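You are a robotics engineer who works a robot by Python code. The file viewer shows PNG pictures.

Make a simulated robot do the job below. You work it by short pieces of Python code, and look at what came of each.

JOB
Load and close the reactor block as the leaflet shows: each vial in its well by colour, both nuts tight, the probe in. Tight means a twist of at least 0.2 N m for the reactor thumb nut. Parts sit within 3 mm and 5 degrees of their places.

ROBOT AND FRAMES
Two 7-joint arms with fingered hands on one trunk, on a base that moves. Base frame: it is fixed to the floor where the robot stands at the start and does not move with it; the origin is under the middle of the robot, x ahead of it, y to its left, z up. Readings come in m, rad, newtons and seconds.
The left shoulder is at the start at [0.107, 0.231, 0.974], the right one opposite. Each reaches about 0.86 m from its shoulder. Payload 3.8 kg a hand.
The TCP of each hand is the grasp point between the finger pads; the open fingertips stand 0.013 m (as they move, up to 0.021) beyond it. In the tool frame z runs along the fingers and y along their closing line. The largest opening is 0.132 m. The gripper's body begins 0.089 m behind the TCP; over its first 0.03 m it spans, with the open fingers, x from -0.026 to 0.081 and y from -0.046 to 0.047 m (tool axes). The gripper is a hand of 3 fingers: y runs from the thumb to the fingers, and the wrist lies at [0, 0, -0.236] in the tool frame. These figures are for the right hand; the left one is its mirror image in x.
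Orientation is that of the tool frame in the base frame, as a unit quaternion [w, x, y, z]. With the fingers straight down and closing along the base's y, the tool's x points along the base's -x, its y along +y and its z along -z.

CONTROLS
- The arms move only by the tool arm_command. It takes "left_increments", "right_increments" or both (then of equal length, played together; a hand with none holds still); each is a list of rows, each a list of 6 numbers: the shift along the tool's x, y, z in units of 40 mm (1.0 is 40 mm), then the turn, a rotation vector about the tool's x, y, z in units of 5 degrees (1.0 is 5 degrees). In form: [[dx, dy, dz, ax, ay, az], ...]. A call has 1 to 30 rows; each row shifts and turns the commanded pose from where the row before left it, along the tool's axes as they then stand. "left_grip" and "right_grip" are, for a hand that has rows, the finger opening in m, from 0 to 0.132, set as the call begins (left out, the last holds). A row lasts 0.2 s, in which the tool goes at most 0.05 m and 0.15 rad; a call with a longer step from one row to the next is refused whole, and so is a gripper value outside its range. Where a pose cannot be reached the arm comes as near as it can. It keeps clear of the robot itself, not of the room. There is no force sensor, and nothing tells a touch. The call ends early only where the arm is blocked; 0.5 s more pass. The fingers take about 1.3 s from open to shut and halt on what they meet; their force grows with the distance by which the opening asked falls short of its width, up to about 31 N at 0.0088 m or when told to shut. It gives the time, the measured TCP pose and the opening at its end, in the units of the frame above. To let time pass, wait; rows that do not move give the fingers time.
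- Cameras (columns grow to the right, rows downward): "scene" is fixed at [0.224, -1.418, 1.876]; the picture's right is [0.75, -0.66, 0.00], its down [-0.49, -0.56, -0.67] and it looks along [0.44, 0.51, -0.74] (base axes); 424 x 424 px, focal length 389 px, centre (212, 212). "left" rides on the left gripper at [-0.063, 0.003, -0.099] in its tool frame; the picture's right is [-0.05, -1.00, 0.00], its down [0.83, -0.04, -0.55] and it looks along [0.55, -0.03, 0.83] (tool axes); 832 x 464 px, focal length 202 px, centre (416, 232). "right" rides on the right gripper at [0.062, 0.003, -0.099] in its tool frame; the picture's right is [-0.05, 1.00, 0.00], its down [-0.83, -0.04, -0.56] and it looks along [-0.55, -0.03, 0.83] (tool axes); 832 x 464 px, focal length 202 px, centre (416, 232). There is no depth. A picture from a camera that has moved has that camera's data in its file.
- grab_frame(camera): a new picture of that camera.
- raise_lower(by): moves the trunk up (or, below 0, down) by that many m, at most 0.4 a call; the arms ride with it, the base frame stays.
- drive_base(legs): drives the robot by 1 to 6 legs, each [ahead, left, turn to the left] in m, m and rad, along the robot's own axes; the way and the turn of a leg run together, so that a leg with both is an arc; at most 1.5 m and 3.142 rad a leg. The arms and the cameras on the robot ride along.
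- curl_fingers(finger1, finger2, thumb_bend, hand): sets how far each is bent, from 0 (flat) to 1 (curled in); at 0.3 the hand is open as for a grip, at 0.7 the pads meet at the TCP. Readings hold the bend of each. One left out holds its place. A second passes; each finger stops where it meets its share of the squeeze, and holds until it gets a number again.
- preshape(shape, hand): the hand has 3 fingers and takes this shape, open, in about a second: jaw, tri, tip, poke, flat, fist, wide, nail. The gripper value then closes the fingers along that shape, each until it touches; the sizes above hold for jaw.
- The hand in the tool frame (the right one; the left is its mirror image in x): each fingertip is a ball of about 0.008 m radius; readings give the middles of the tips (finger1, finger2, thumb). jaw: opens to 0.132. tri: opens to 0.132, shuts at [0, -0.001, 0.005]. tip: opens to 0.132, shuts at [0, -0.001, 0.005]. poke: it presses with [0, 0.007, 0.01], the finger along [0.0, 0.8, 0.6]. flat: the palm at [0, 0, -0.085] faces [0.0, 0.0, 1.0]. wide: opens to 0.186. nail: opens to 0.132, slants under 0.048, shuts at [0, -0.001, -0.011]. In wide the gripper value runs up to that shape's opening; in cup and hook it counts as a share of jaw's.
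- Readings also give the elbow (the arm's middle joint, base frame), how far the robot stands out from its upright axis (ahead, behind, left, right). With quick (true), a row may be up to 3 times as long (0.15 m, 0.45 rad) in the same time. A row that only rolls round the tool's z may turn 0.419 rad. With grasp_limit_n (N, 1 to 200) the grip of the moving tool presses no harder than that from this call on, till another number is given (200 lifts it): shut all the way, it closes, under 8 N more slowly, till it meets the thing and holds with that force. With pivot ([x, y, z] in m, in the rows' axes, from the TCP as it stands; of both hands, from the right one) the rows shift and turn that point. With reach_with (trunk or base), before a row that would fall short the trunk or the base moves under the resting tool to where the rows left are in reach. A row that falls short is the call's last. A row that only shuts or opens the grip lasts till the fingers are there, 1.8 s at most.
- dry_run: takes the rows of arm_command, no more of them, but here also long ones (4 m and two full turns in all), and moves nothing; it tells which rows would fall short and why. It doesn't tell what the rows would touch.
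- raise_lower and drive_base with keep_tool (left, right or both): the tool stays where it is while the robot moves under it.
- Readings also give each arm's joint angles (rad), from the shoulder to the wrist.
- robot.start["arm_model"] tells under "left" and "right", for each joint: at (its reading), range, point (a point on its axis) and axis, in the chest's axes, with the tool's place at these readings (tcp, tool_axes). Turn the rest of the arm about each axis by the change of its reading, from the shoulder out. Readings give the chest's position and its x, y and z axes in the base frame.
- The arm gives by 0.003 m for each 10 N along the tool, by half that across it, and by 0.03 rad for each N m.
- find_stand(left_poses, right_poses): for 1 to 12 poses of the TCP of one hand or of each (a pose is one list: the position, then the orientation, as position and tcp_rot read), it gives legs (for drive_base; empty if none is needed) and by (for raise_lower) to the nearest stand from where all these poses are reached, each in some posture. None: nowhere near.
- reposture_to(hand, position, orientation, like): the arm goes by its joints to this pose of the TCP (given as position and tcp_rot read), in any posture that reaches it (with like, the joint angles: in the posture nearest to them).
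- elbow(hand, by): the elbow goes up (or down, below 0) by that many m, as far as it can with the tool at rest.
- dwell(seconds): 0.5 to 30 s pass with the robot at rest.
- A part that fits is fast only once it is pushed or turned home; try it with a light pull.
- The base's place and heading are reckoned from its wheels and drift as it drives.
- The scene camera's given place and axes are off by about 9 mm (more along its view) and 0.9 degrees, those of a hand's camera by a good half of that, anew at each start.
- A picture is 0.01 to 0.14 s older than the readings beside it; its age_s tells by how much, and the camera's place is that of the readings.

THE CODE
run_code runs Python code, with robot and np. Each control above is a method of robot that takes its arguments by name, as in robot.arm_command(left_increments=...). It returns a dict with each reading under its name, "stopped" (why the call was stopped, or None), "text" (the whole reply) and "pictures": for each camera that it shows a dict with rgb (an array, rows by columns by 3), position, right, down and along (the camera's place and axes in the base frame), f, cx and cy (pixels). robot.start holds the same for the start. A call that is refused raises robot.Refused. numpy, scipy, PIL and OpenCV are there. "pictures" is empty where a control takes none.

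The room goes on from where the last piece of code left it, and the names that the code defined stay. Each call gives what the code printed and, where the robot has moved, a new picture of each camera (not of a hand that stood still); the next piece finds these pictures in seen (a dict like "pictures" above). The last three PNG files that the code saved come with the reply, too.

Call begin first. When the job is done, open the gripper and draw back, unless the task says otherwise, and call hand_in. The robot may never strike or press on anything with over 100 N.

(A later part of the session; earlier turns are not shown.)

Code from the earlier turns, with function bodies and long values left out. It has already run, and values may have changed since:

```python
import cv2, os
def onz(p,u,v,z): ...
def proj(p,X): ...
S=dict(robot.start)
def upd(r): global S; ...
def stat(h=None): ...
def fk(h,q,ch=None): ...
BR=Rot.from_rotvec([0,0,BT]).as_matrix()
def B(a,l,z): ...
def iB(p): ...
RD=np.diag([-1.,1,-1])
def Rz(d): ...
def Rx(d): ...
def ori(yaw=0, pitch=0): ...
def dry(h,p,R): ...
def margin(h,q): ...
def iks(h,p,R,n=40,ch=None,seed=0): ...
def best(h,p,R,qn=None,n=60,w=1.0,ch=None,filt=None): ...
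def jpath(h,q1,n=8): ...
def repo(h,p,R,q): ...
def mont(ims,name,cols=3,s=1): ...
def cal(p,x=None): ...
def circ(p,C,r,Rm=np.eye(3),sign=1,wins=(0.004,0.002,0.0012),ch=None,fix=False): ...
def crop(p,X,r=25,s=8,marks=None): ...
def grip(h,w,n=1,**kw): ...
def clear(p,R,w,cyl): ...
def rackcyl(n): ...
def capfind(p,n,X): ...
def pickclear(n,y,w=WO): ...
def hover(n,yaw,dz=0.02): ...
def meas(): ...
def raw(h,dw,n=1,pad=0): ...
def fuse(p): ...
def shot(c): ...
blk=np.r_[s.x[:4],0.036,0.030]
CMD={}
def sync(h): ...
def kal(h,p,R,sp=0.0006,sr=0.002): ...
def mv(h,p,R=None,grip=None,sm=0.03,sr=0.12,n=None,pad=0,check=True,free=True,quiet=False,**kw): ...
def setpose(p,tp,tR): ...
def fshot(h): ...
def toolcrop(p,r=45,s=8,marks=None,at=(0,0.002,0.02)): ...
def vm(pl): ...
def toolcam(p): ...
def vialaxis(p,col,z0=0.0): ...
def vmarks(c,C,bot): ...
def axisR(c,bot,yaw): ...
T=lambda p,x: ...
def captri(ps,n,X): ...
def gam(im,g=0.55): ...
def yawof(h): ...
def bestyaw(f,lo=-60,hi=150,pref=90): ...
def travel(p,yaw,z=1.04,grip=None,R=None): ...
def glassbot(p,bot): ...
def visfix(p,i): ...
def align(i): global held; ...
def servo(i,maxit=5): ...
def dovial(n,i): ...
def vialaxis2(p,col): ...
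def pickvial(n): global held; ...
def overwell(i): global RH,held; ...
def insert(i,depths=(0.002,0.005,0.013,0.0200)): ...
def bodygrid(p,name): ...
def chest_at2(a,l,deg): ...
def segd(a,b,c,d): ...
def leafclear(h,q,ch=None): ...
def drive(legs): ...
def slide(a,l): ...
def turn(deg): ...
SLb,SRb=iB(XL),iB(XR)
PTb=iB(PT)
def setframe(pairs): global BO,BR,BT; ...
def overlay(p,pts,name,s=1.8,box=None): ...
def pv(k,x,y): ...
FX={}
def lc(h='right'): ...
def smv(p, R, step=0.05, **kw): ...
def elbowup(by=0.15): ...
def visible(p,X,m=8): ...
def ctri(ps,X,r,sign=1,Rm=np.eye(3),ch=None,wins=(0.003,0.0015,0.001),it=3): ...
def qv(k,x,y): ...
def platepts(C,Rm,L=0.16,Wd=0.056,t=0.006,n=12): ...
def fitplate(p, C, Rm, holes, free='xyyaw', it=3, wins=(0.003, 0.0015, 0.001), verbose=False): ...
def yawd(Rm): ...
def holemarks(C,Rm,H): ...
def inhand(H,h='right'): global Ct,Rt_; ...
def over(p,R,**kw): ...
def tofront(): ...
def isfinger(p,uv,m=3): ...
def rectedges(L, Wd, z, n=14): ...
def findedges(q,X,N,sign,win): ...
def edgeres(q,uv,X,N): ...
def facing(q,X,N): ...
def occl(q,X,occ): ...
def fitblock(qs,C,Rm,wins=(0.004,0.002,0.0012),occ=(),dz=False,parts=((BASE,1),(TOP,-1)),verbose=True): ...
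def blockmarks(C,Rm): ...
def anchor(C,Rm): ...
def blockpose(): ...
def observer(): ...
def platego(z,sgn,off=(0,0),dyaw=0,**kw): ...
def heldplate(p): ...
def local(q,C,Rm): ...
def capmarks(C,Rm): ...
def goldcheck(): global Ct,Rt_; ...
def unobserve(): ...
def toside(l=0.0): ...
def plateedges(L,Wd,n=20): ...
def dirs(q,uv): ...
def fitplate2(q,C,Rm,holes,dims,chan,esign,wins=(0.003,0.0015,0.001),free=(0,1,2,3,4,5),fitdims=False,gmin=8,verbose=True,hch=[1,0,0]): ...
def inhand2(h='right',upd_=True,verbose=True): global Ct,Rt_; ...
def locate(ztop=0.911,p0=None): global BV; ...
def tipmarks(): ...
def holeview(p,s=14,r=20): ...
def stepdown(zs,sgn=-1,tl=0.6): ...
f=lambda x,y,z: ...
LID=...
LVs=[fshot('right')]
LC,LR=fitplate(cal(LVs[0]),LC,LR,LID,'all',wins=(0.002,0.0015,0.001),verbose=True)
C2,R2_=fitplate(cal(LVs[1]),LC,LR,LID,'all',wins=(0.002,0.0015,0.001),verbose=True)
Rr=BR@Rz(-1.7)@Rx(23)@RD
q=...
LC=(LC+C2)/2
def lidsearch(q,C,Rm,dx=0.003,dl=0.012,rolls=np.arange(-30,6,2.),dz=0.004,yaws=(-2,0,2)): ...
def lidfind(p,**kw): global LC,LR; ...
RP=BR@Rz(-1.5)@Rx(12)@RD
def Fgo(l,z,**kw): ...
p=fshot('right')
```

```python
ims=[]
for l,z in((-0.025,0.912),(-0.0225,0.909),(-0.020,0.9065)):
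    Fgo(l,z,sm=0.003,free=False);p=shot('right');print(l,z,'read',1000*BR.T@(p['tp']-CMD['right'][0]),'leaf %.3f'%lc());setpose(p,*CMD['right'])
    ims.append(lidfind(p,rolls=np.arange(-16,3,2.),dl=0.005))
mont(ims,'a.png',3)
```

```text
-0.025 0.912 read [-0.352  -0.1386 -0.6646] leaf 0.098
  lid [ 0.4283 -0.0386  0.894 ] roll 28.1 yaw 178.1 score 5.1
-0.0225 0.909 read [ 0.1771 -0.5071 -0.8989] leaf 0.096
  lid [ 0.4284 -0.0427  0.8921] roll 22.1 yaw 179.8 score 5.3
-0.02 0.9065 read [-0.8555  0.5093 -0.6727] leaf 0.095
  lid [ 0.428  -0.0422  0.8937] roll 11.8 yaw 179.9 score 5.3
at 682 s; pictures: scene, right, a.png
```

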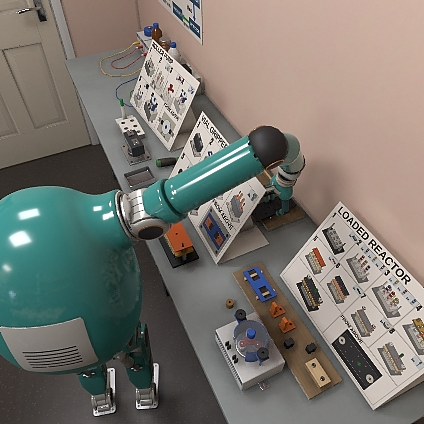

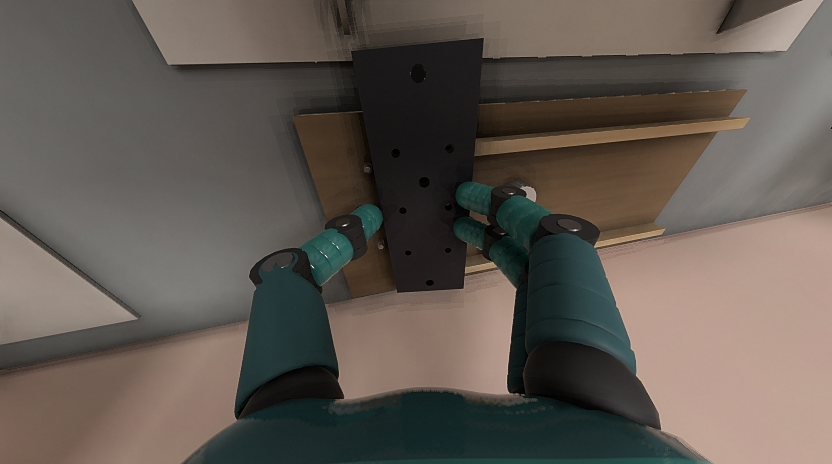

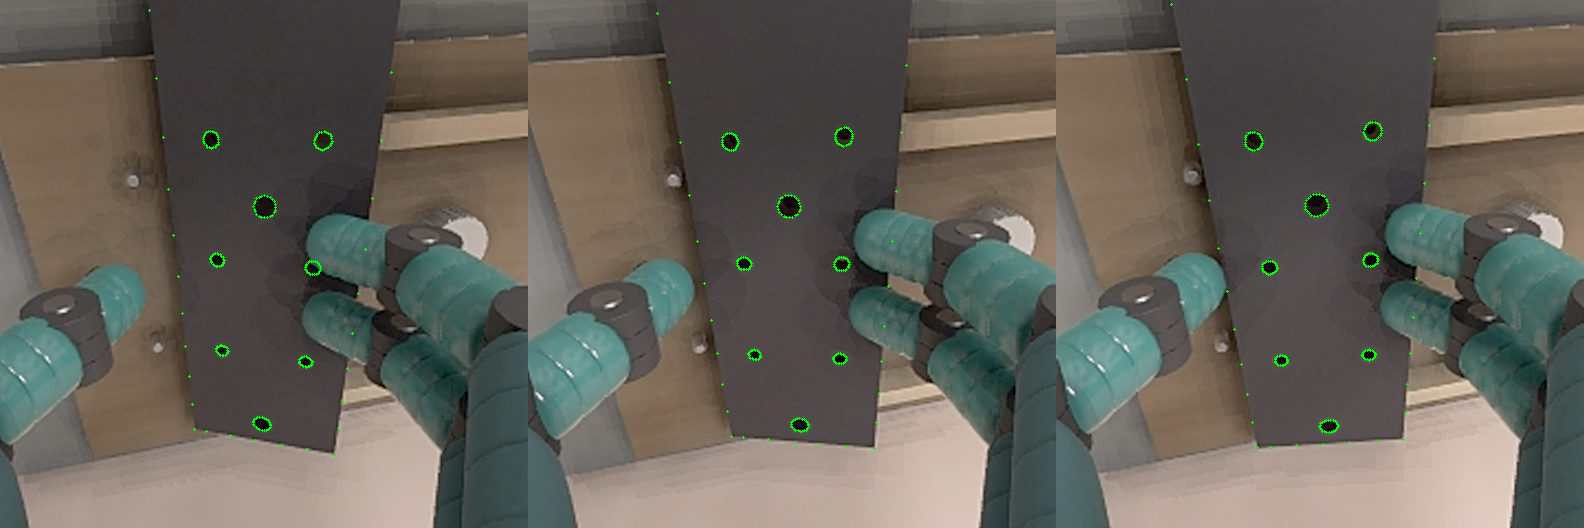

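```python
ims=[]
for l,z in((-0.020,0.9045),(-0.0195,0.9025),(-0.016,0.9025)):
    Fgo(l,z,sm=0.003,free=False);p=shot('right');print(l,z,'read',1000*BR.T@(p['tp']-CMD['right'][0]),'leaf %.3f'%lc());setpose(p,*CMD['right'])
    ims.append(lidfind(p,rolls=np.arange(-12,3,2.),dl=0.006))
mont(ims,'a.png',3)
```

```text
-0.02 0.9045 read [-0.8319  0.9983 -0.5307] leaf 0.094
  lid [ 0.428  -0.0414  0.8943] roll 3.8 yaw 179.9 score 5.3
-0.0195 0.9025 read [-0.4087 -0.1911  0.3179] leaf 0.093
  lid [ 0.4281 -0.0405  0.8946] roll -0.1 yaw 179.9 score 5.3
-0.016 0.9025 read [-0.2873 -0.0611 -0.3429] leaf 0.093
  lid [ 0.4282 -0.0391  0.8947] roll -0.2 yaw 179.8 score 5.4
at 684 s; pictures: scene, right, a.png
```

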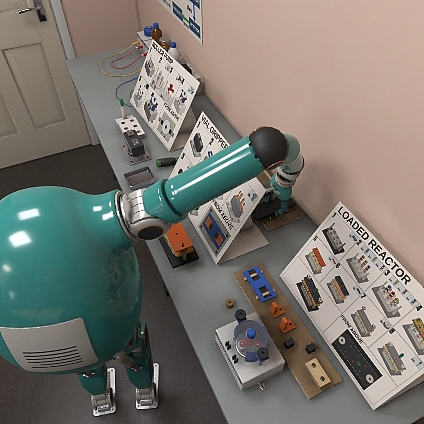

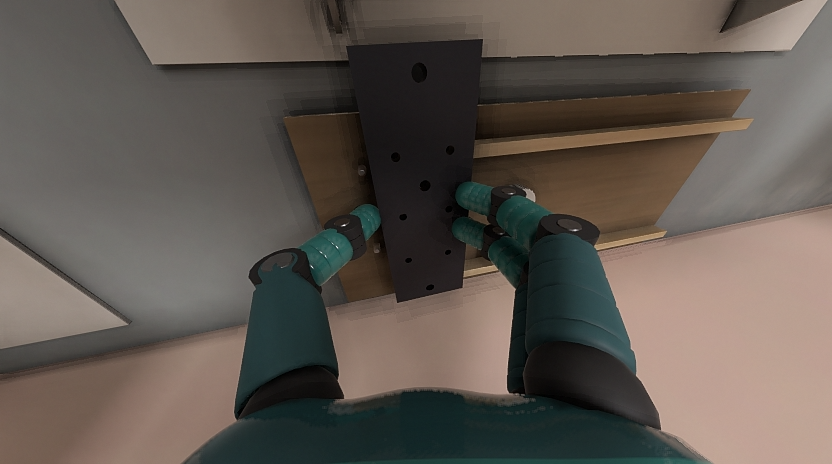

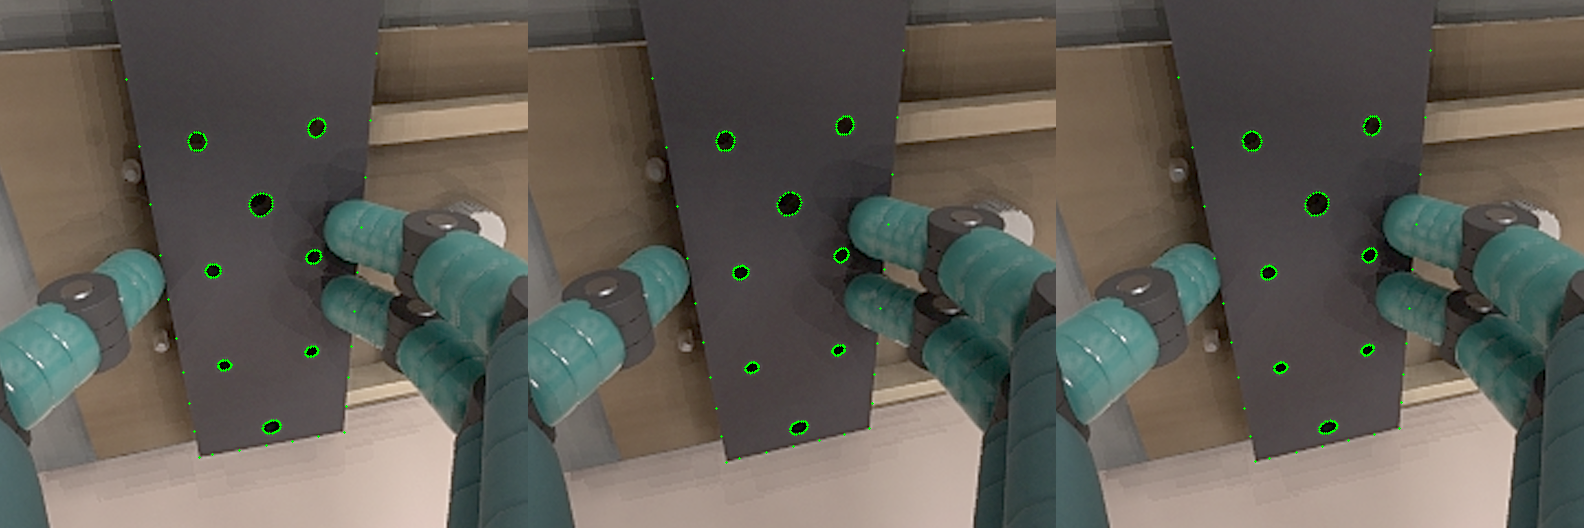

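```python
ims=[]
for l,z in((-0.011,0.9025),(-0.0065,0.9025)):
    Fgo(l,z,sm=0.002,free=False);p=shot('right');print(l,z,'read',1000*BR.T@(p['tp']-CMD['right'][0]),'leaf %.3f'%lc());setpose(p,*CMD['right'])
    LC=LC+BR@[0,0.004,0];ims.append(lidfind(p,rolls=(-2,0,2),dl=0.006))
if iB(LC)[1]>-0.032:
    Fgo(-0.0075,0.907,sm=0.002,free=False);p=shot('right');setpose(p,*CMD['right']);ims.append(lidfind(p,rolls=np.arange(-2,16,2.),dl=0.004))
mont(ims,'a.png',3)
```

```text
-0.011 0.9025 read [-1.876   0.1002  0.7016] leaf 0.093
  lid [ 0.4283 -0.0338  0.8943] roll 0.2 yaw 179.4 score 5.4
-0.0065 0.9025 read [-1.2069 -0.9774 -0.0387] leaf 0.093
  lid [ 0.4285 -0.0287  0.8948] roll -0.2 yaw 179.1 score 5.4
  lid [ 0.428  -0.0286  0.8956] roll -0.2 yaw 178.8 score 5.4
at 688 s; pictures: scene, right, a.png
```

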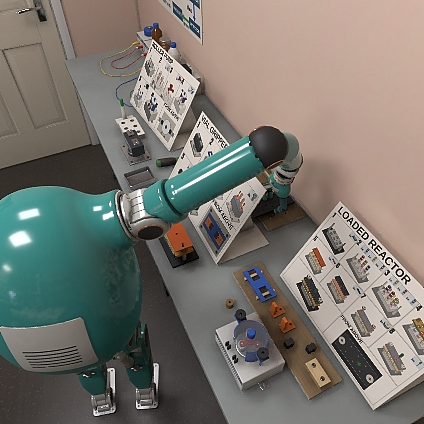

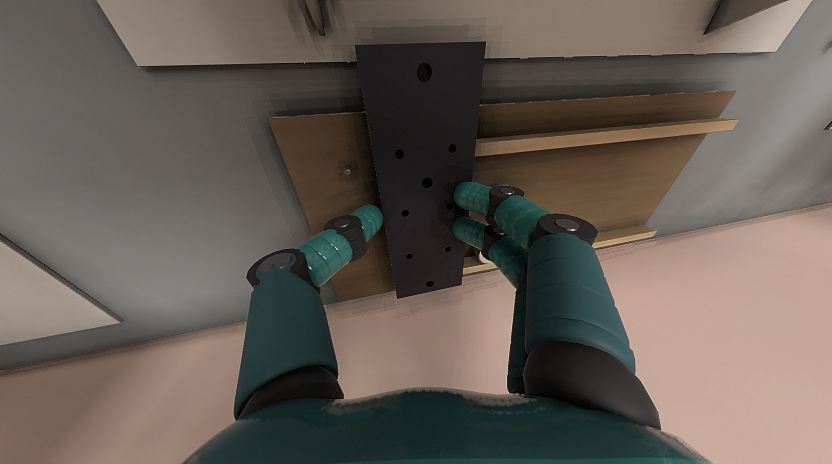

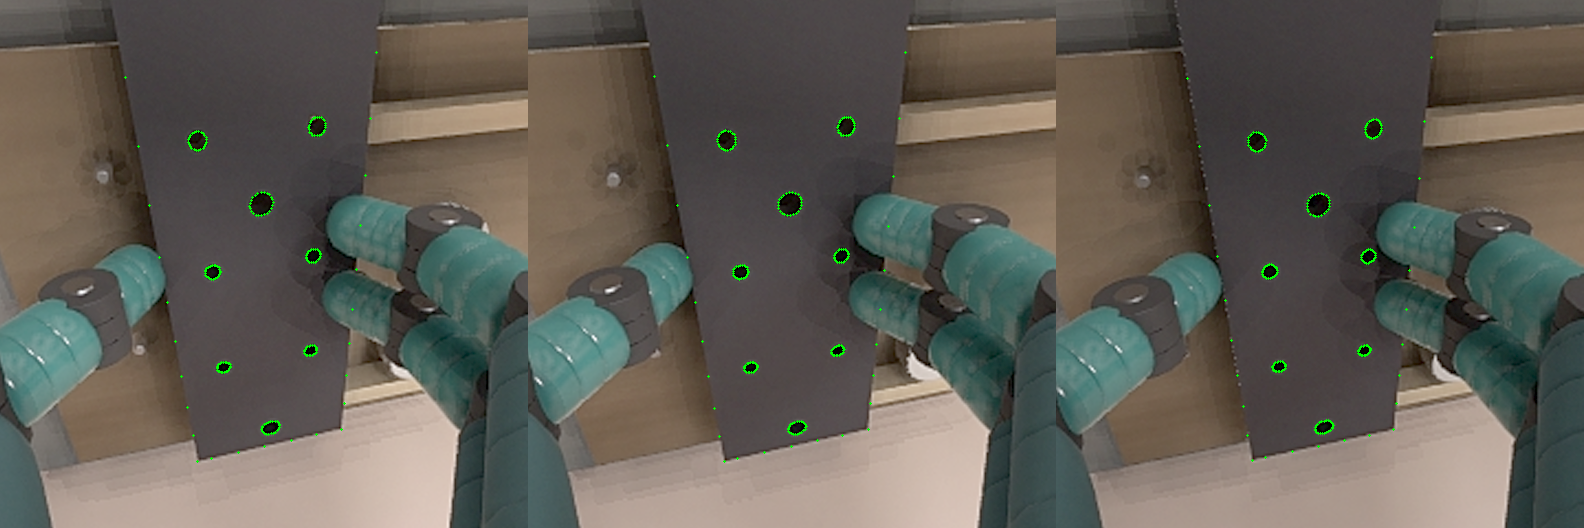

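```python
Fgo(-0.010,0.912,sm=0.003,free=False);Fgo(-0.011,0.935,sm=0.008)
smv(B(0.428,-0.029,0.93),ori(-1),grip=0.065);p=fshot('right');lidfind(p,rolls=(-2,0,2),dl=0.004)
X,r,e=circ(cal(p),B(*FX['n_near'])+BR@[0,-0.0017,0],0.013,np.eye(3),-1);print('nut',iB(X),r,e)
smv(LC+[0,0,0.016],ori(yawd(LR)+180),sm=0.008);p=fshot('right');lidfind(p,rolls=(0,),dl=0.003)
smv(LC+[0,0,0.0012],ori(yawd(LR)+180),sm=0.005);p=fshot('right');a=lidfind(p,rolls=(0,),dl=0.003)
Ct,Rt_=p['tR'].T@(LC-p['tp']),p['tR'].T@LR;print(Ct,Rt_,S['right_fingertips'])
```

```text
at [ 0.428  -0.0292  0.9301] leaf 0.111 [0.164, 2.161, -0.771, 1.634, -0.853, 0.909, 2.421]
  lid [ 0.4277 -0.0293  0.8949] roll -0.4 yaw 179.2 score 5.4
nut [0.4393 0.0339 0.8877] 0.012997542848810854 0.0002661975455402494
 at [ 0.4277 -0.0294  0.9109] leaf 0.100 [0.138, 2.121, -0.757, 1.634, -0.899, 0.88, 2.442]
  lid [ 0.4276 -0.0283  0.8949] roll -0.1 yaw 179.1 score 5.3
 at [ 0.4276 -0.0282  0.896 ] leaf 0.091 [0.12, 2.08, -0.735, 1.628, -0.946, 0.869, 2.473]
  lid [ 0.428  -0.0289  0.8947] roll -0.4 yaw 179.1 score 5.3
[-0.0005 -0.0007  0.0011] [[ 1.      0.0016 -0.002 ]
 [ 0.0016 -1.      0.0055]
 [-0.002  -0.0055 -1.    ]] [[0.011, 0.0397, 0.0047], [-0.012, 0.0397, 0.0047], [0.0002, -0.0412, 0.0041]]
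at 692 s; pictures: scene, right
```

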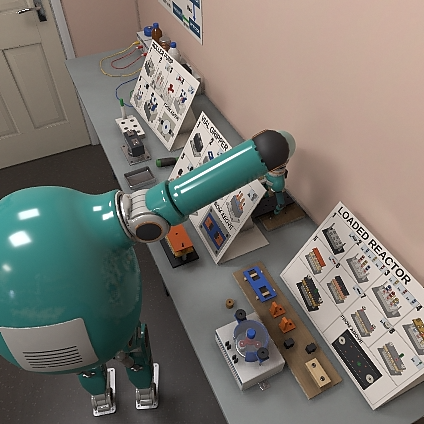

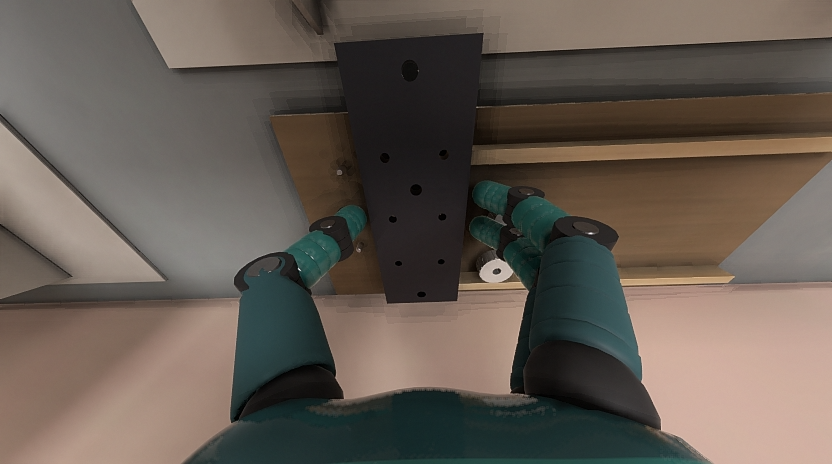

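```python
SPEC=dict(holes=LID,dims=(0.16,0.058),chan=[1/3,1/3,1/3],esign=0,wins=(0.002,0.0012,0.0008),gmin=5)
p=inhand2()
grip('right',0.0,grasp_limit_n=22);print(S['right_fingertips']);p=inhand2()
mv('right',CMD['right'][0]+[0,0,0.012]+BR@[0.003,0,0],sm=0.004);p=inhand2()
upd(robot.dwell(seconds=1.5));p=inhand2()
```

```text
holes 9 edges 105 res 0.00012 
  in hand [-0.5081 -0.7052  1.2623] change [-0.0431 -0.0056  0.1278] rot [-0.3105 -0.0715 -0.0128] normal [-0.0007  0.     -1.    ] grip 0.0641
[[0.0124, 0.0336, 0.005], [-0.0113, 0.0342, 0.0057], [-0.0003, -0.0349, 0.0039]]
  holes 9 edges 98 res 0.00013 
  in hand [-0.5709 -0.0875  0.849 ] change [-0.0628  0.6176 -0.4133] rot [ 0.0913 -0.0972 -0.1054] normal [ 0.001   0.0016 -1.    ] grip 0.0526
  holes 9 edges 104 res 0.00012 
  in hand [-0.6074 -0.1694  0.9762] change [-0.0365 -0.0819  0.1273] rot [0.2507 0.6356 0.0104] normal [-0.0101  0.006  -0.9999] grip 0.0522
  holes 9 edges 103 res 0.00012 
  in hand [-0.6097 -0.1893  0.9777] change [-0.0023 -0.0199  0.0014] rot [-0.1483  0.0098  0.0075] normal [-0.0103  0.0034 -0.9999] grip 0.0522
at 696 s; pictures: scene, right
```

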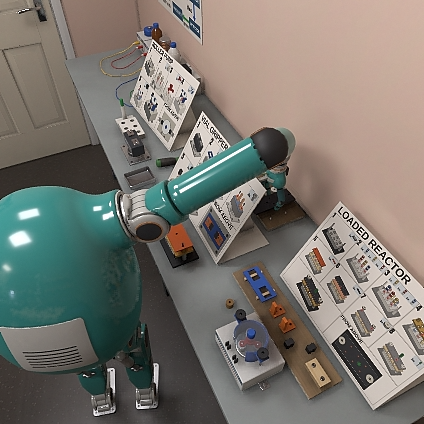

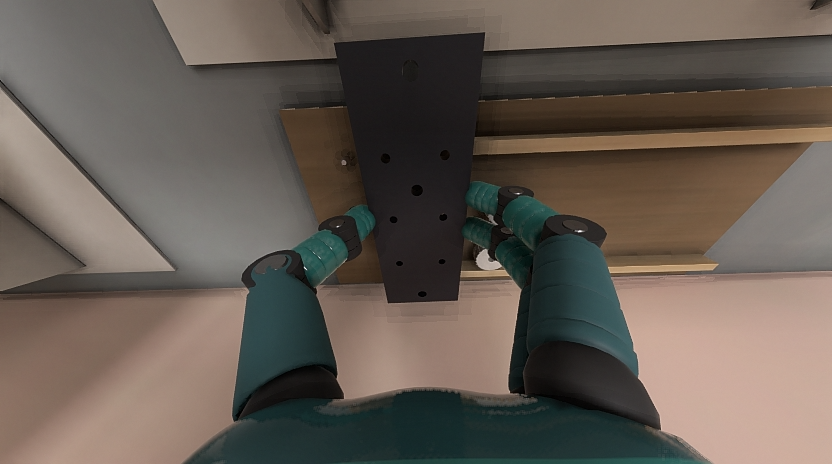

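```python
smv(B(0.438,-0.02,0.96),ori(0),sm=0.015);smv(B(0.438,0.06,1.18),ori(0),step=0.08,sm=0.02);p=inhand2()
over(B(0.30,0.11,1.18),ori(70));over(B(0.16,0.18,1.17),ori(160));p=inhand2();stat('right')
```

```text
at [ 0.4382 -0.0202  0.9602] leaf 0.128 [0.178, 2.18, -0.726, 1.576, -0.833, 1.0, 2.379]
 at [0.4384 0.0604 1.1791] leaf 0.133 [-0.162, 2.347, -0.033, 1.073, -0.723, 1.607, 2.37]
  holes 9 edges 107 res 0.00012 
  in hand [-0.7582 -0.1889  0.9012] change [-0.1486  0.0004 -0.0765] rot [0.0117 0.2005 0.0036] normal [-0.0138  0.0036 -0.9999] grip 0.0522
 at [0.3001 0.1103 1.18  ] elbow [ 0.2176 -0.1786  1.3852] [0.154, 2.279, 0.105, 1.604, -0.862, 1.613, 1.71]
 at [0.1605 0.1794 1.1696] elbow [ 0.1954 -0.1203  1.405 ] [-0.192, 2.41, 0.609, 1.782, -0.771, 1.494, 0.527]
  holes 9 edges 106 res 0.00013 
  in hand [-0.7807 -0.2531  1.0994] change [-0.0225 -0.0642  0.1982] rot [ 0.0856 -0.3365 -0.0203] normal [-0.0079  0.0051 -1.    ] grip 0.0522
right p [ 0.7648 -0.5939  1.1694] z [-0.0057  0.0017 -1.    ] y [-0.5514 -0.8342  0.0017] grip 0.0522 elb [0.727, -0.893, 1.405] q [-0.192, 2.41, 0.609, 1.782, -0.771, 1.494, 0.527]
t 709.1 base [0.3011, -0.7237, 0.98] chest [0.2939, -0.734, 1.1771] trunk [-0.474, 0.008] out [0.441, 0.28, 0.588, 0.527]
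at 709 s; pictures: scene, right
```

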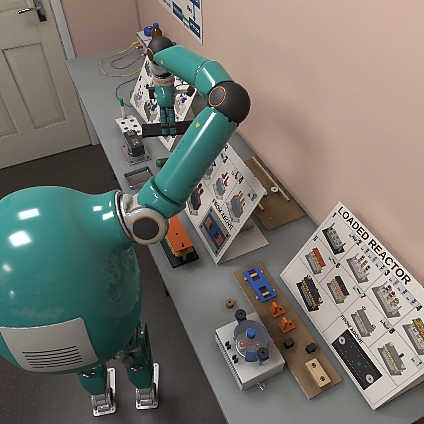

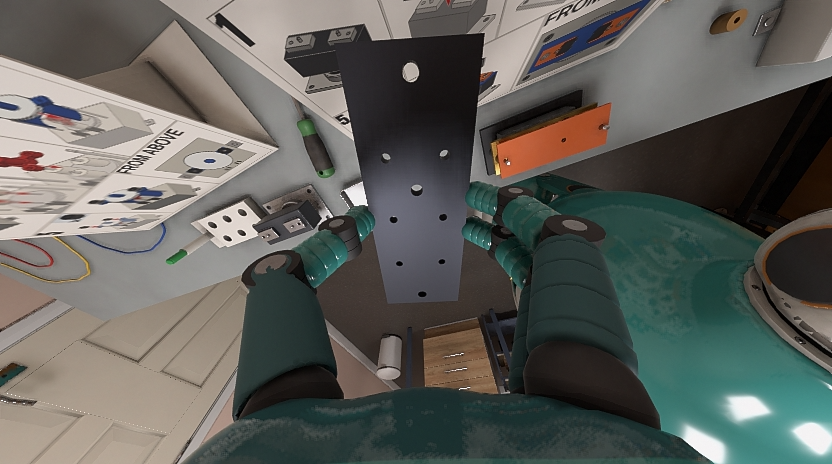

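```python
tofront()
mv('left',B(0.05,0.2,1.1),ori(10),grip=0.132);mv('left',B(0.06,0.0,1.03),ori(0))
p=fshot('left');overlay(p,[B(*SLb),B(*SRb)],'a.png',5,(300,70,540,220))
dry('right',B(0.07,-0.01,0.95),ori(90))
```

```text
base [-0.3615  0.0569  0.    ] 69.27989380953471
base [-0.3642  0.0615  0.    ] -0.44906985788646697
base [-0.3325  0.1146  0.    ] -0.3917740783733846
  mv err [ 0.0011 -0.0005  0.0037] deg 0.3
right hand would fall short: row 6, 7, 8 (row 6: joint 1, 2 at its end (1 is at the shoulder); short by 0.031 m and 0.0 rad; the last pose is in reach with the trunk moved by -0.2 m; with reach_with the robot looks for a place from which the rows are in reach)
right fingertips at the last pose, as now bent (base frame): [[0.596, -0.76, 0.947], [0.602, -0.736, 0.948], [0.665, -0.764, 0.948]]
at 721 s; pictures: scene, right, left, a.png
```

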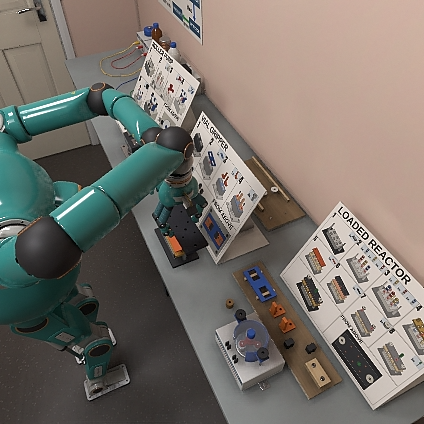

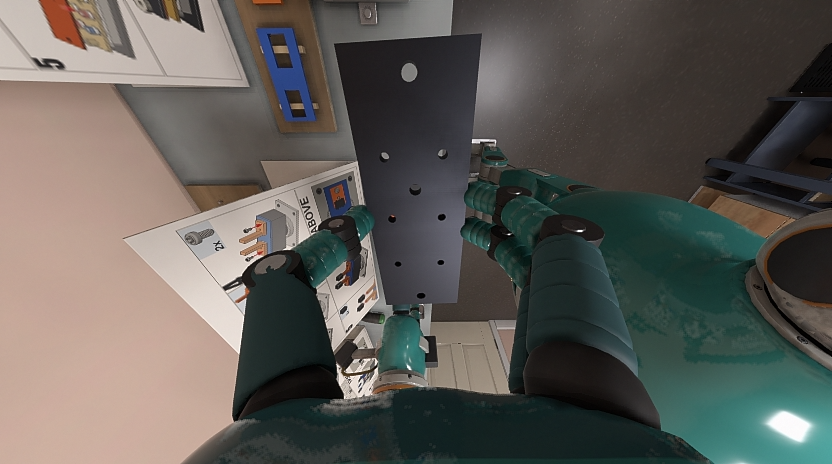

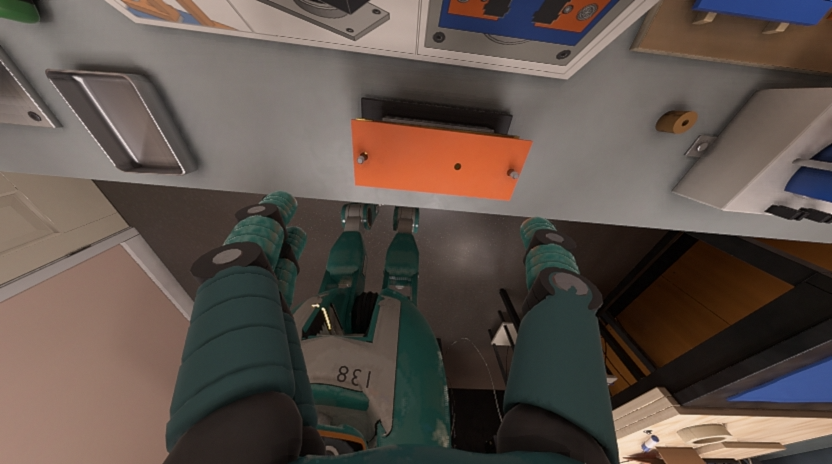

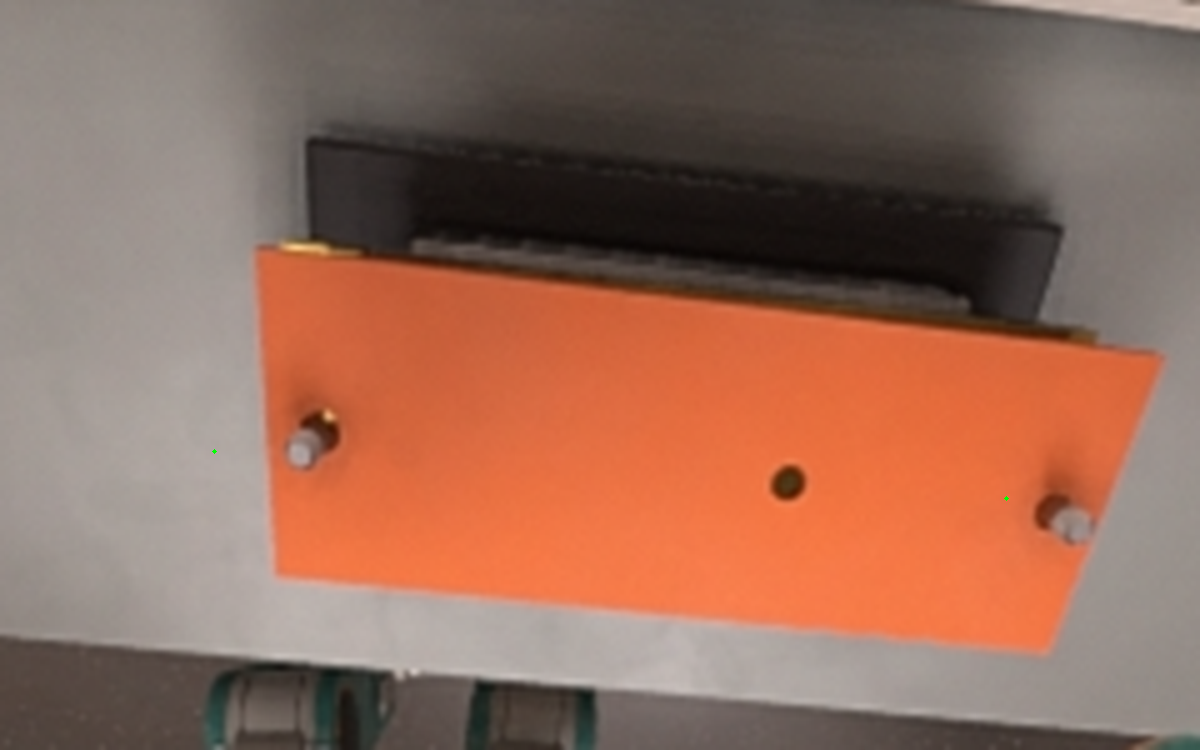

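```python
q=cal(p);f=lambda x,y,z:onz(q,300+x/5,70+y/5,z)
print(f(300,453,0.950),f(1072,525,0.950), SLb,SRb)
setframe([(SLb,f(300,453,0.950)),(SRb,f(1072,525,0.950))])
print(blk)
r=locate(ztop=0.936,p0=p)
print(blk)
stat()
import inspect
```

```text
[ 0.6529 -0.703   0.95  ] [ 0.6142 -0.8351  0.95  ] [0.0772 0.0617 0.9482] [ 0.0753 -0.0792  0.9469]
frame shift [-0.0009 -0.0112  0.    ] deg -1.78 res 0.0015739238838025083
[ 0.076  -0.0091  0.8956 -0.0209  0.036   0.03  ]
  block n 71 res 0.00022 [ 0.0744 -0.0109  0.8947] yaw -1.06
frame shift [-0.0017 -0.0021  0.    ] deg 0.13 res 1.1102230246251565e-16
[ 0.076  -0.0091  0.8956 -0.0209  0.036   0.03  ]
left p [ 0.622  -0.7897  0.9992] z [ 0.0072 -0.004  -1.    ] y [0.9967 0.0806 0.0069] grip 0.1321 elb [0.6298, -0.4836, 1.2258] q [1.876, 0.162, -1.255, 1.227, -1.494, 1.599, -1.363]
right p [ 0.5482 -0.9295  1.1689] z [ 0.0023  0.0068 -1.    ] y [-0.9711  0.2387 -0.0006] grip 0.0521 elb [0.2552, -0.9963, 1.4074] q [-0.19, 2.41, 0.609, 1.78, -0.77, 1.494, 0.529]
t 733.7 base [0.2706, -0.5386, -0.248] chest [0.2577, -0.5352, 1.1765] trunk [-0.474, 0.008] out [0.491, 0.28, 0.313, 0.528]
at 734 s; pictures: scene, left, a.png
```

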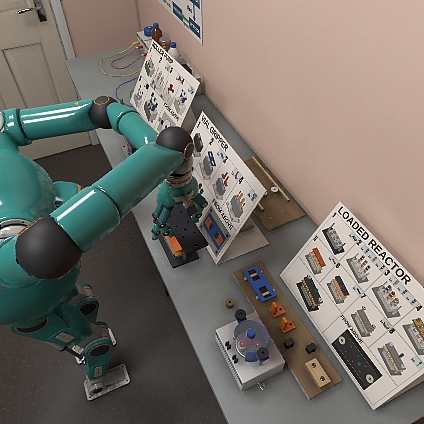

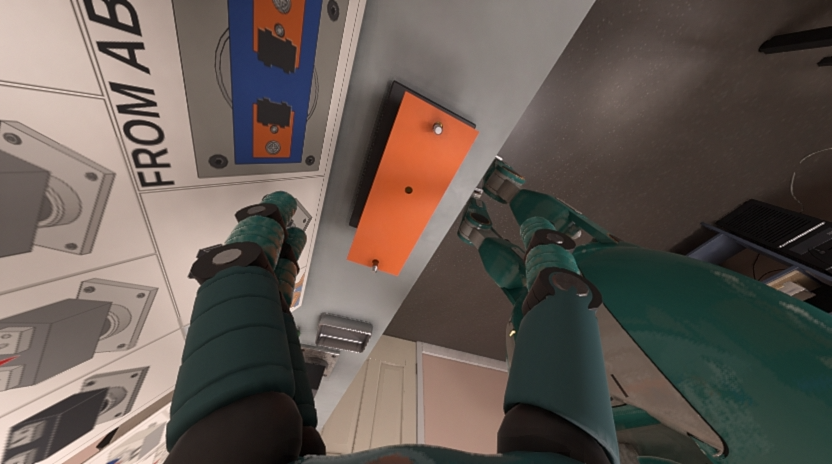

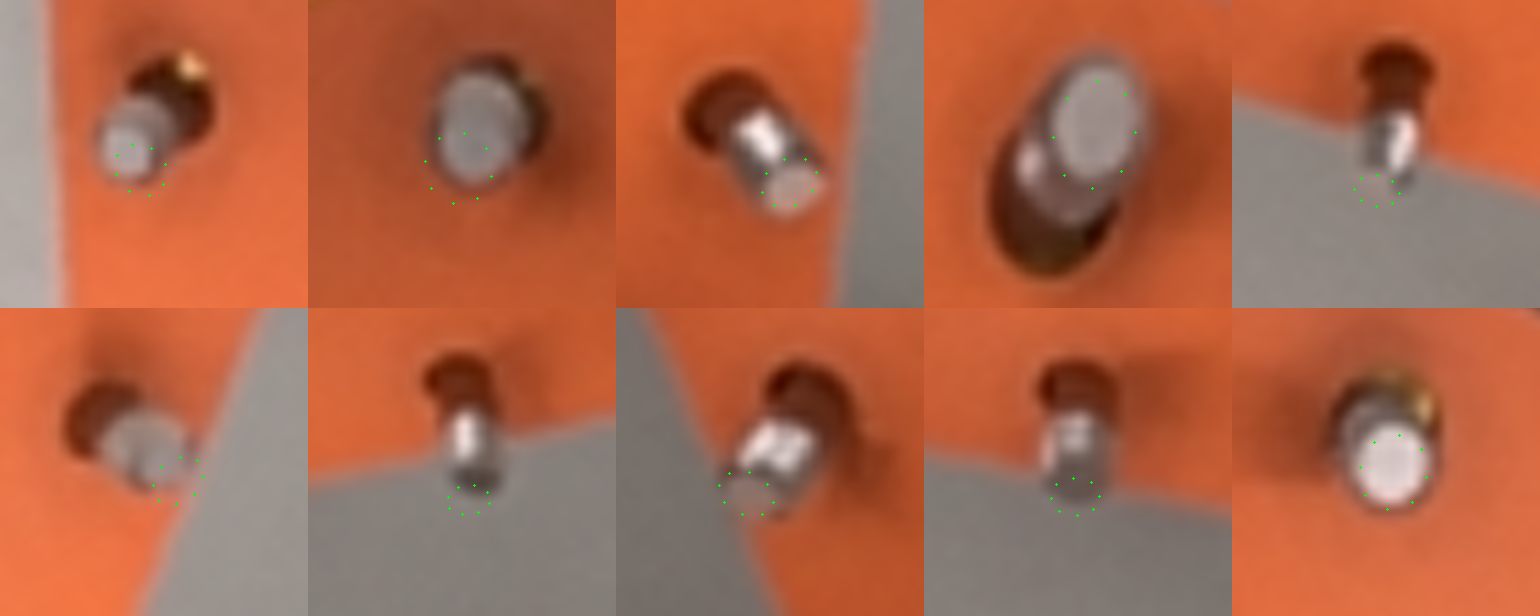

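```python
mv('left',B(0.05,0.16,1.05),ori(-30,0));observer()
BC,BRm=blockpose();BC=BC+[0,0,0.0005]
print(iB(BC), iB(CMD['right'][0]))
o=iks('right',B(0.076,-0.009,0.945),ori(90),n=80)
o.sort(key=lambda q:q[0])
for q in o[::max(1,len(o)//14)]: print(np.round(q,2),'%.2f'%margin('right',q).min(), np.round(iB(fk('right',q)[2][3]),2))
print()
o=iks('right',*CMD['right'],n=80)
o.sort(key=lambda q:q[0])
for q in o[::max(1,len(o)//14)]: print(np.round(q,2),'%.2f'%margin('right',q).min(), np.round(iB(fk('right',q)[2][3]),2))
```

```text
left p [ 0.6003 -0.5967  0.959 ] z [ 0.1847 -0.7191 -0.6699] y [-0.9686 -0.2487  0.    ] grip 0.1321 elb [0.4881, -0.2478, 0.8904] q [0.452, 0.37, -0.332, 2.508, -2.344, 1.667, 1.567]
t 743.5 base [0.2706, -0.5386, -0.248] chest [0.256, -0.5347, 1.178] trunk [-0.474, 0.008] out [0.441, 0.28, 0.407, 0.527]
[ 0.076  -0.0091  0.8961] [ 0.0395 -0.1835  1.1683]
[ 1.11  0.74 -0.68  1.96  1.29 -1.99 -1.89] 0.02 [-0.04 -0.26  1.07]
[ 1.11  0.74 -0.69  1.96 -1.84  1.99  1.26] 0.02 [-0.04 -0.26  1.07]
[ 1.12  0.75 -0.7   1.96 -1.84  1.98  1.26] 0.03 [-0.04 -0.26  1.07]
[ 1.15  0.78 -0.74  1.96  1.34 -1.93 -1.87] 0.07 [-0.03 -0.27  1.08]
[ 1.19  0.82 -0.8   1.96  1.37 -1.88 -1.86] 0.13 [-0.03 -0.27  1.1 ]
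[ 1.19  0.82 -0.8   1.96 -1.77  1.88  1.29] 0.13 [-0.03 -0.27  1.1 ]
[ 1.23  0.85 -0.86  1.96 -1.74  1.82  1.3 ] 0.18 [-0.03 -0.28  1.11]
[ 1.23  0.85 -0.87  1.96 -1.73  1.82  1.3 ] 0.19 [-0.03 -0.28  1.11]
[ 1.25  0.86 -0.89  1.96  1.42 -1.8  -1.84] 0.21 [-0.03 -0.28  1.12]
[ 2.17  0.94 -2.09  1.97  1.94 -0.94 -1.93] 0.47 [-0.04 -0.23  1.35]
[ 2.36  0.8  -2.36  1.96 -0.98  0.73  1.06] 0.20 [-0.05 -0.18  1.39]
[ 2.45  0.69 -2.51  1.96 -0.77  0.62  0.91] 0.06 [-0.06 -0.15  1.41]
[ 2.47  0.67 -2.54  1.95 -0.71  0.59  0.86] 0.02 [-0.06 -0.14  1.42]
[ 2.48  0.65 -2.56  1.95  2.47 -0.58 -2.31] 0.00 [-0.06 -0.13  1.42]
[ 2.48  0.65 -2.56  1.95 -0.67  0.58  0.83] 0.00 [-0.06 -0.13  1.42]

[-1.15  2.27  1.81  1.76  2.02 -1.82 -2.37] 0.01 [-0.18 -0.37  1.32]
[-0.69  2.27  1.26  1.76 -0.99  1.68  0.69] 0.29 [-0.2  -0.36  1.35]
[-0.11  2.5   0.45  1.79  2.45 -1.42 -2.69] 0.07 [-0.23 -0.31  1.43]
[-0.07  2.54  0.38  1.79 -0.64  1.39  0.42] 0.03 [-0.24 -0.3   1.43]
[-0.05  2.56  0.34  1.79 -0.62  1.37  0.39] 0.00 [-0.24 -0.29  1.44]
[ 1.53  1.47 -0.71  1.91 -1.17  2.01  0.93] 0.00 [-0.14 -0.39  1.27]
[ 1.66  1.52 -0.88  1.91 -1.14  1.93  0.89] 0.07 [-0.15 -0.39  1.29]
[ 2.13 -0.23  1.49  1.93 -1.94 -2.01  1.76] 0.00 [-0.04  0.07  1.27]
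[ 2.13 -0.23  1.49  1.93 -1.94 -2.01  1.76] 0.00 [-0.04  0.07  1.27]
[ 2.13 -0.23  1.49  1.93 -1.94 -2.    1.76] 0.00 [-0.04  0.07  1.27]
[ 2.13 -0.23  1.5   1.93  1.2   2.   -1.38] 0.01 [-0.04  0.07  1.27]
[ 2.15 -0.23  1.51  1.93 -1.95 -1.99  1.76] 0.02 [-0.05  0.07  1.28]
[ 2.27 -0.23  1.67  1.93 -2.   -1.88  1.82] 0.13 [-0.06  0.08  1.31]
[ 2.5   1.57 -1.95  1.92 -1.01  1.64  0.73] 0.37 [-0.19 -0.37  1.37]
[ 2.65 -0.1   2.15  1.92  0.93  1.52 -1.11] 0.30 [-0.12  0.07  1.4 ]
[ 2.83  1.48 -2.39  1.91 -0.92  1.5   0.63] 0.14 [-0.21 -0.35  1.41]
at 743 s; pictures: scene, left
```

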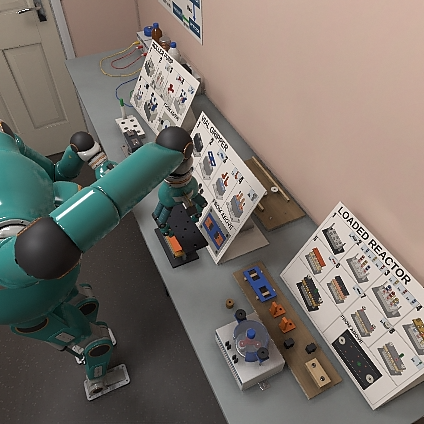

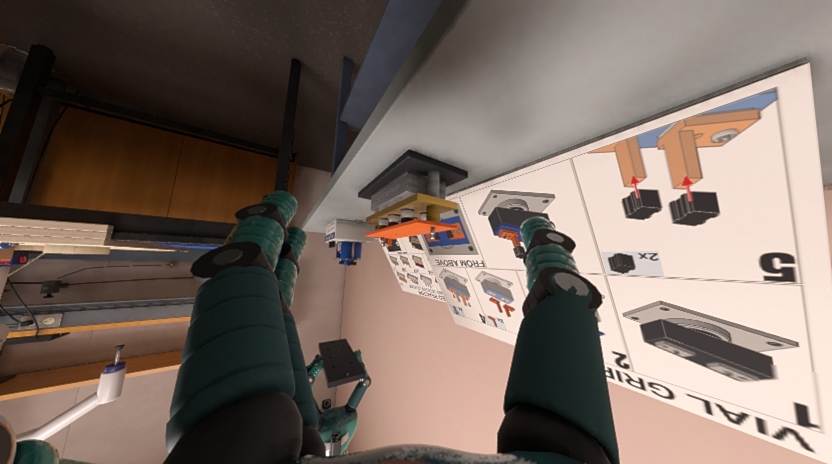

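```python
for tp,qn in ((B(0.02,-0.15,1.16),[2.1,1.55,-1.45,1.92,-1.1,1.75,0.8]),(B(0.02,-0.15,1.16),[1.66,1.5,-0.88,1.92,-1.1,1.9,0.8])):
    q1=best('right',tp,ori(90),qn=qn,n=80,w=5);print(np.round(q1,2));jpath('right',q1)
```

```text
[ 1.98  1.55 -1.28  2.03 -1.05  1.77  0.99]
[ 0.038 -0.185  1.17 ] z [ 0.    0.01 -1.  ] elb [-0.23 -0.33  1.41]
[ 0.022 -0.236  1.189] z [ 0.07  0.04 -1.  ] elb [-0.27 -0.36  1.39]
[ 0.008 -0.264  1.187] z [ 0.1   0.11 -0.99] elb [-0.29 -0.39  1.36]
[ 0.004 -0.267  1.172] z [ 0.1   0.19 -0.98] elb [-0.29 -0.41  1.33]
[ 0.008 -0.248  1.157] z [ 0.07  0.24 -0.97] elb [-0.27 -0.42  1.3 ]
[ 0.015 -0.215  1.149] z [ 0.02  0.23 -0.97] elb [-0.23 -0.42  1.28]
[ 0.02  -0.179  1.15 ] z [-0.01  0.15 -0.99] elb [-0.19 -0.4   1.29]
[ 0.02 -0.15  1.16] z [ 0.  0. -1.] elb [-0.16 -0.38  1.32]
[ 1.61  1.45 -0.8   2.02 -1.11  1.94  1.09]
[ 0.038 -0.185  1.17 ] z [ 0.    0.01 -1.  ] elb [-0.23 -0.33  1.41]
[ 0.02  -0.231  1.188] z [ 0.05  0.04 -1.  ] elb [-0.26 -0.36  1.39]
[ 0.005 -0.258  1.186] z [ 0.08  0.1  -0.99] elb [-0.28 -0.39  1.36]
[-0.002 -0.264  1.174] z [ 0.07  0.16 -0.98] elb [-0.28 -0.41  1.32]
[ 0.   -0.25  1.16] z [ 0.04  0.2  -0.98] elb [-0.26 -0.42  1.28]
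[ 0.007 -0.222  1.151] z [ 0.01  0.19 -0.98] elb [-0.22 -0.42  1.26]
[ 0.015 -0.187  1.151] z [-0.02  0.13 -0.99] elb [-0.17 -0.41  1.26]
[ 0.02 -0.15  1.16] z [ 0.  0. -1.] elb [-0.13 -0.38  1.28]
at 743 s; pictures: none, as the robot has not moved
```

```python
tp=B(0.02,-0.15,1.16)
q1=best('right',tp,ori(90),qn=[2.1,1.55,-1.45,1.92,-1.1,1.75,0.8],n=80,w=5)
r=repo('right',tp,ori(90),q1);print(r.get('stopped'));sync('right');stat('right')
p=inhand2()
over(B(0.03,-0.08,1.08),ori(90))
p=inhand2()
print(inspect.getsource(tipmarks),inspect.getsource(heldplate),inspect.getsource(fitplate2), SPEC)
```

```text
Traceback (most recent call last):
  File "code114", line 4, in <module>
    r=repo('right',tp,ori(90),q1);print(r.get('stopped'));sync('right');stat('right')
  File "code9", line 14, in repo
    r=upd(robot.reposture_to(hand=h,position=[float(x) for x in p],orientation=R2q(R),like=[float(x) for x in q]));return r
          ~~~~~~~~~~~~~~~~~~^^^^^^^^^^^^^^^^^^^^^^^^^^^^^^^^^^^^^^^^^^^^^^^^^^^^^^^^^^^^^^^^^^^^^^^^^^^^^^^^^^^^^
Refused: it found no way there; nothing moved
at 743 s; pictures: scene
```

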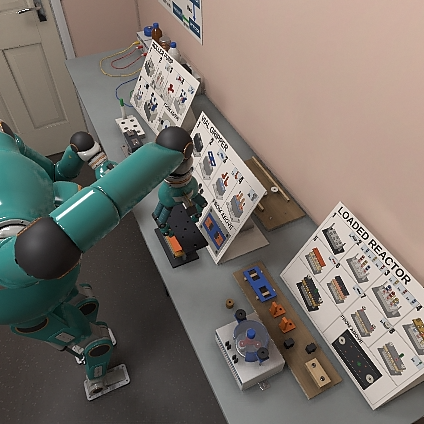

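```python
print(robot.start['arm_model']['right'])
for tp in (B(0.04,-0.25,1.12),B(0.04,-0.15,1.10),B(0.03,-0.3,1.16)):
    o=[q for q in iks('right',tp,ori(90),n=120) if q[4]<0 and q[5]>0]
    o.sort(key=lambda q:q[0]);print(iB(tp))
    for q in o[::max(1,len(o)//10)]: print(np.round(q,2),'%.2f'%margin('right',q).min(), np.round(iB(fk('right',q)[2][3]),2))
```

```text
{'at': [1.07111, 2.51066, 0.2241, 1.71548, -0.525, 1.99945, 2.15094], 'range': [[-1.15192, 2.96706], [-0.40143, 2.56563], [-2.56563, 2.56563], [0.03491, 2.51327], [-2.86234, 2.86234], [-2.00713, 2.00713], [-3.00197, 3.00197]], 'point': [[0.02, -0.1739, 0.0], [0.0379, -0.2398, 0.0101], [-0.0128, -0.3057, 0.0595], [-0.1219, -0.4476, 0.2001], [-0.0994, -0.4183, 0.2928], [-0.0219, -0.3173, 0.4501], [0.0097, -0.3173, 0.4051]], 'axis': [[0.0, -0.9553, 0.2955], [-0.4792, -0.2594, -0.8385], [-0.5241, -0.6818, 0.5104], [-0.793, 0.6093, -0.0004], [0.383, 0.4991, 0.7773], [-0.4487, 0.8361, -0.3157], [0.5752, -0.0001, -0.818]], 'slides': [False, False, False, False, False, False, False], 'tcp': [0.114, -0.3173, 0.2567], 'tool_axes': [[-0.818, -0.0006, -0.5752], [-0.0004, 1.0, -0.0004], [0.5752, -0.0001, -0.818]]}
[ 0.04 -0.25  1.12]
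[-0.95  2.12  1.4   1.79 -1.14  1.67  0.6 ] 0.20 [-0.22 -0.39  1.32]
[-0.67  2.14  1.08  1.8  -1.08  1.61  0.57] 0.40 [-0.22 -0.39  1.33]
[-0.37  2.2   0.71  1.81 -0.99  1.52  0.52] 0.37 [-0.23 -0.38  1.35]
[-0.11  2.34  0.34  1.82 -0.85  1.38  0.41] 0.23 [-0.24 -0.35  1.39]
[-0.09  2.38  0.29  1.82 -0.81  1.35  0.38] 0.19 [-0.24 -0.34  1.4 ]
[-0.02  2.56  0.07  1.83 -0.62  1.22  0.22] 0.00 [-0.24 -0.3   1.44]
[ 1.12  1.55 -0.41  1.91 -1.29  1.98  0.76] 0.02 [-0.18 -0.41  1.23]
[ 1.2   1.61 -0.54  1.92 -1.26  1.92  0.74] 0.09 [-0.18 -0.41  1.25]
[ 2.42  1.72 -2.01  1.94 -1.14  1.61  0.61] 0.40 [-0.22 -0.4   1.33]
[ 2.47  1.72 -2.07  1.94 -1.13  1.59  0.6 ] 0.41 [-0.22 -0.4   1.34]
[ 0.04 -0.15  1.1 ]
[-0.87  2.31  1.32  1.9  -1.07  1.51  0.85] 0.25 [-0.18 -0.36  1.34]
[-0.49  2.39  0.85  1.92 -0.92  1.36  0.75] 0.17 [-0.19 -0.33  1.38]
[-0.35  2.46  0.67  1.92 -0.83  1.28  0.68] 0.11 [-0.2  -0.32  1.4 ]
[-0.23  2.56  0.47  1.93 -0.71  1.19  0.58] 0.00 [-0.21 -0.29  1.43]
[-0.23  2.56  0.47  1.93 -0.71  1.19  0.58] 0.00 [-0.21 -0.29  1.43]
[-0.23  2.56  0.47  1.93 -0.71  1.19  0.58] 0.00 [-0.21 -0.29  1.43]
[ 1.28  1.31 -0.54  2.04 -1.31  2.    1.1 ] 0.01 [-0.11 -0.38  1.21]
[ 1.29  1.31 -0.55  2.04 -1.31  1.99  1.1 ] 0.02 [-0.11 -0.38  1.21]
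[ 1.33  1.35 -0.61  2.04 -1.29  1.95  1.09] 0.06 [-0.11 -0.38  1.22]
[ 1.37  1.38 -0.68  2.05 -1.27  1.9   1.07] 0.10 [-0.12 -0.38  1.23]
[ 1.94  1.54 -1.42  2.06 -1.15  1.61  0.96] 0.40 [-0.15 -0.38  1.31]
[ 2.56  1.47 -2.2   2.06 -1.03  1.36  0.83] 0.37 [-0.18 -0.35  1.38]
[ 2.75  1.38 -2.47  2.05 -0.94  1.24  0.75] 0.10 [-0.19 -0.33  1.42]
[ 0.03 -0.3   1.16]
[-0.69  2.06  1.2   1.67 -1.11  1.79  0.44] 0.22 [-0.24 -0.4   1.32]
[-0.45  2.08  0.93  1.68 -1.07  1.75  0.43] 0.26 [-0.25 -0.4   1.33]
[ 0.05  2.27  0.24  1.71 -0.88  1.56  0.3 ] 0.30 [-0.26 -0.37  1.38]
[ 0.08  2.31  0.17  1.71 -0.83  1.52  0.26] 0.25 [-0.26 -0.36  1.39]
[ 0.09  2.36  0.11  1.71 -0.79  1.48  0.23] 0.21 [-0.27 -0.35  1.4 ]
[ 0.1   2.41  0.05  1.71 -0.74  1.44  0.19] 0.15 [-0.27 -0.34  1.41]
[ 1.18  1.7  -0.47  1.79 -1.24  2.01  0.57] 0.00 [-0.21 -0.42  1.26]
[ 1.18  1.7  -0.47  1.79 -1.24  2.01  0.57] 0.00 [-0.21 -0.42  1.26]
[ 1.18  1.7  -0.47  1.79 -1.23  2.    0.57] 0.00 [-0.21 -0.42  1.26]
[ 2.05  1.81 -1.5   1.82 -1.16  1.83  0.5 ] 0.18 [-0.23 -0.41  1.31]
[ 2.47  1.8  -1.96  1.82 -1.15  1.78  0.47] 0.23 [-0.24 -0.41  1.32]
at 743 s; pictures: none, as the robot has not moved
```

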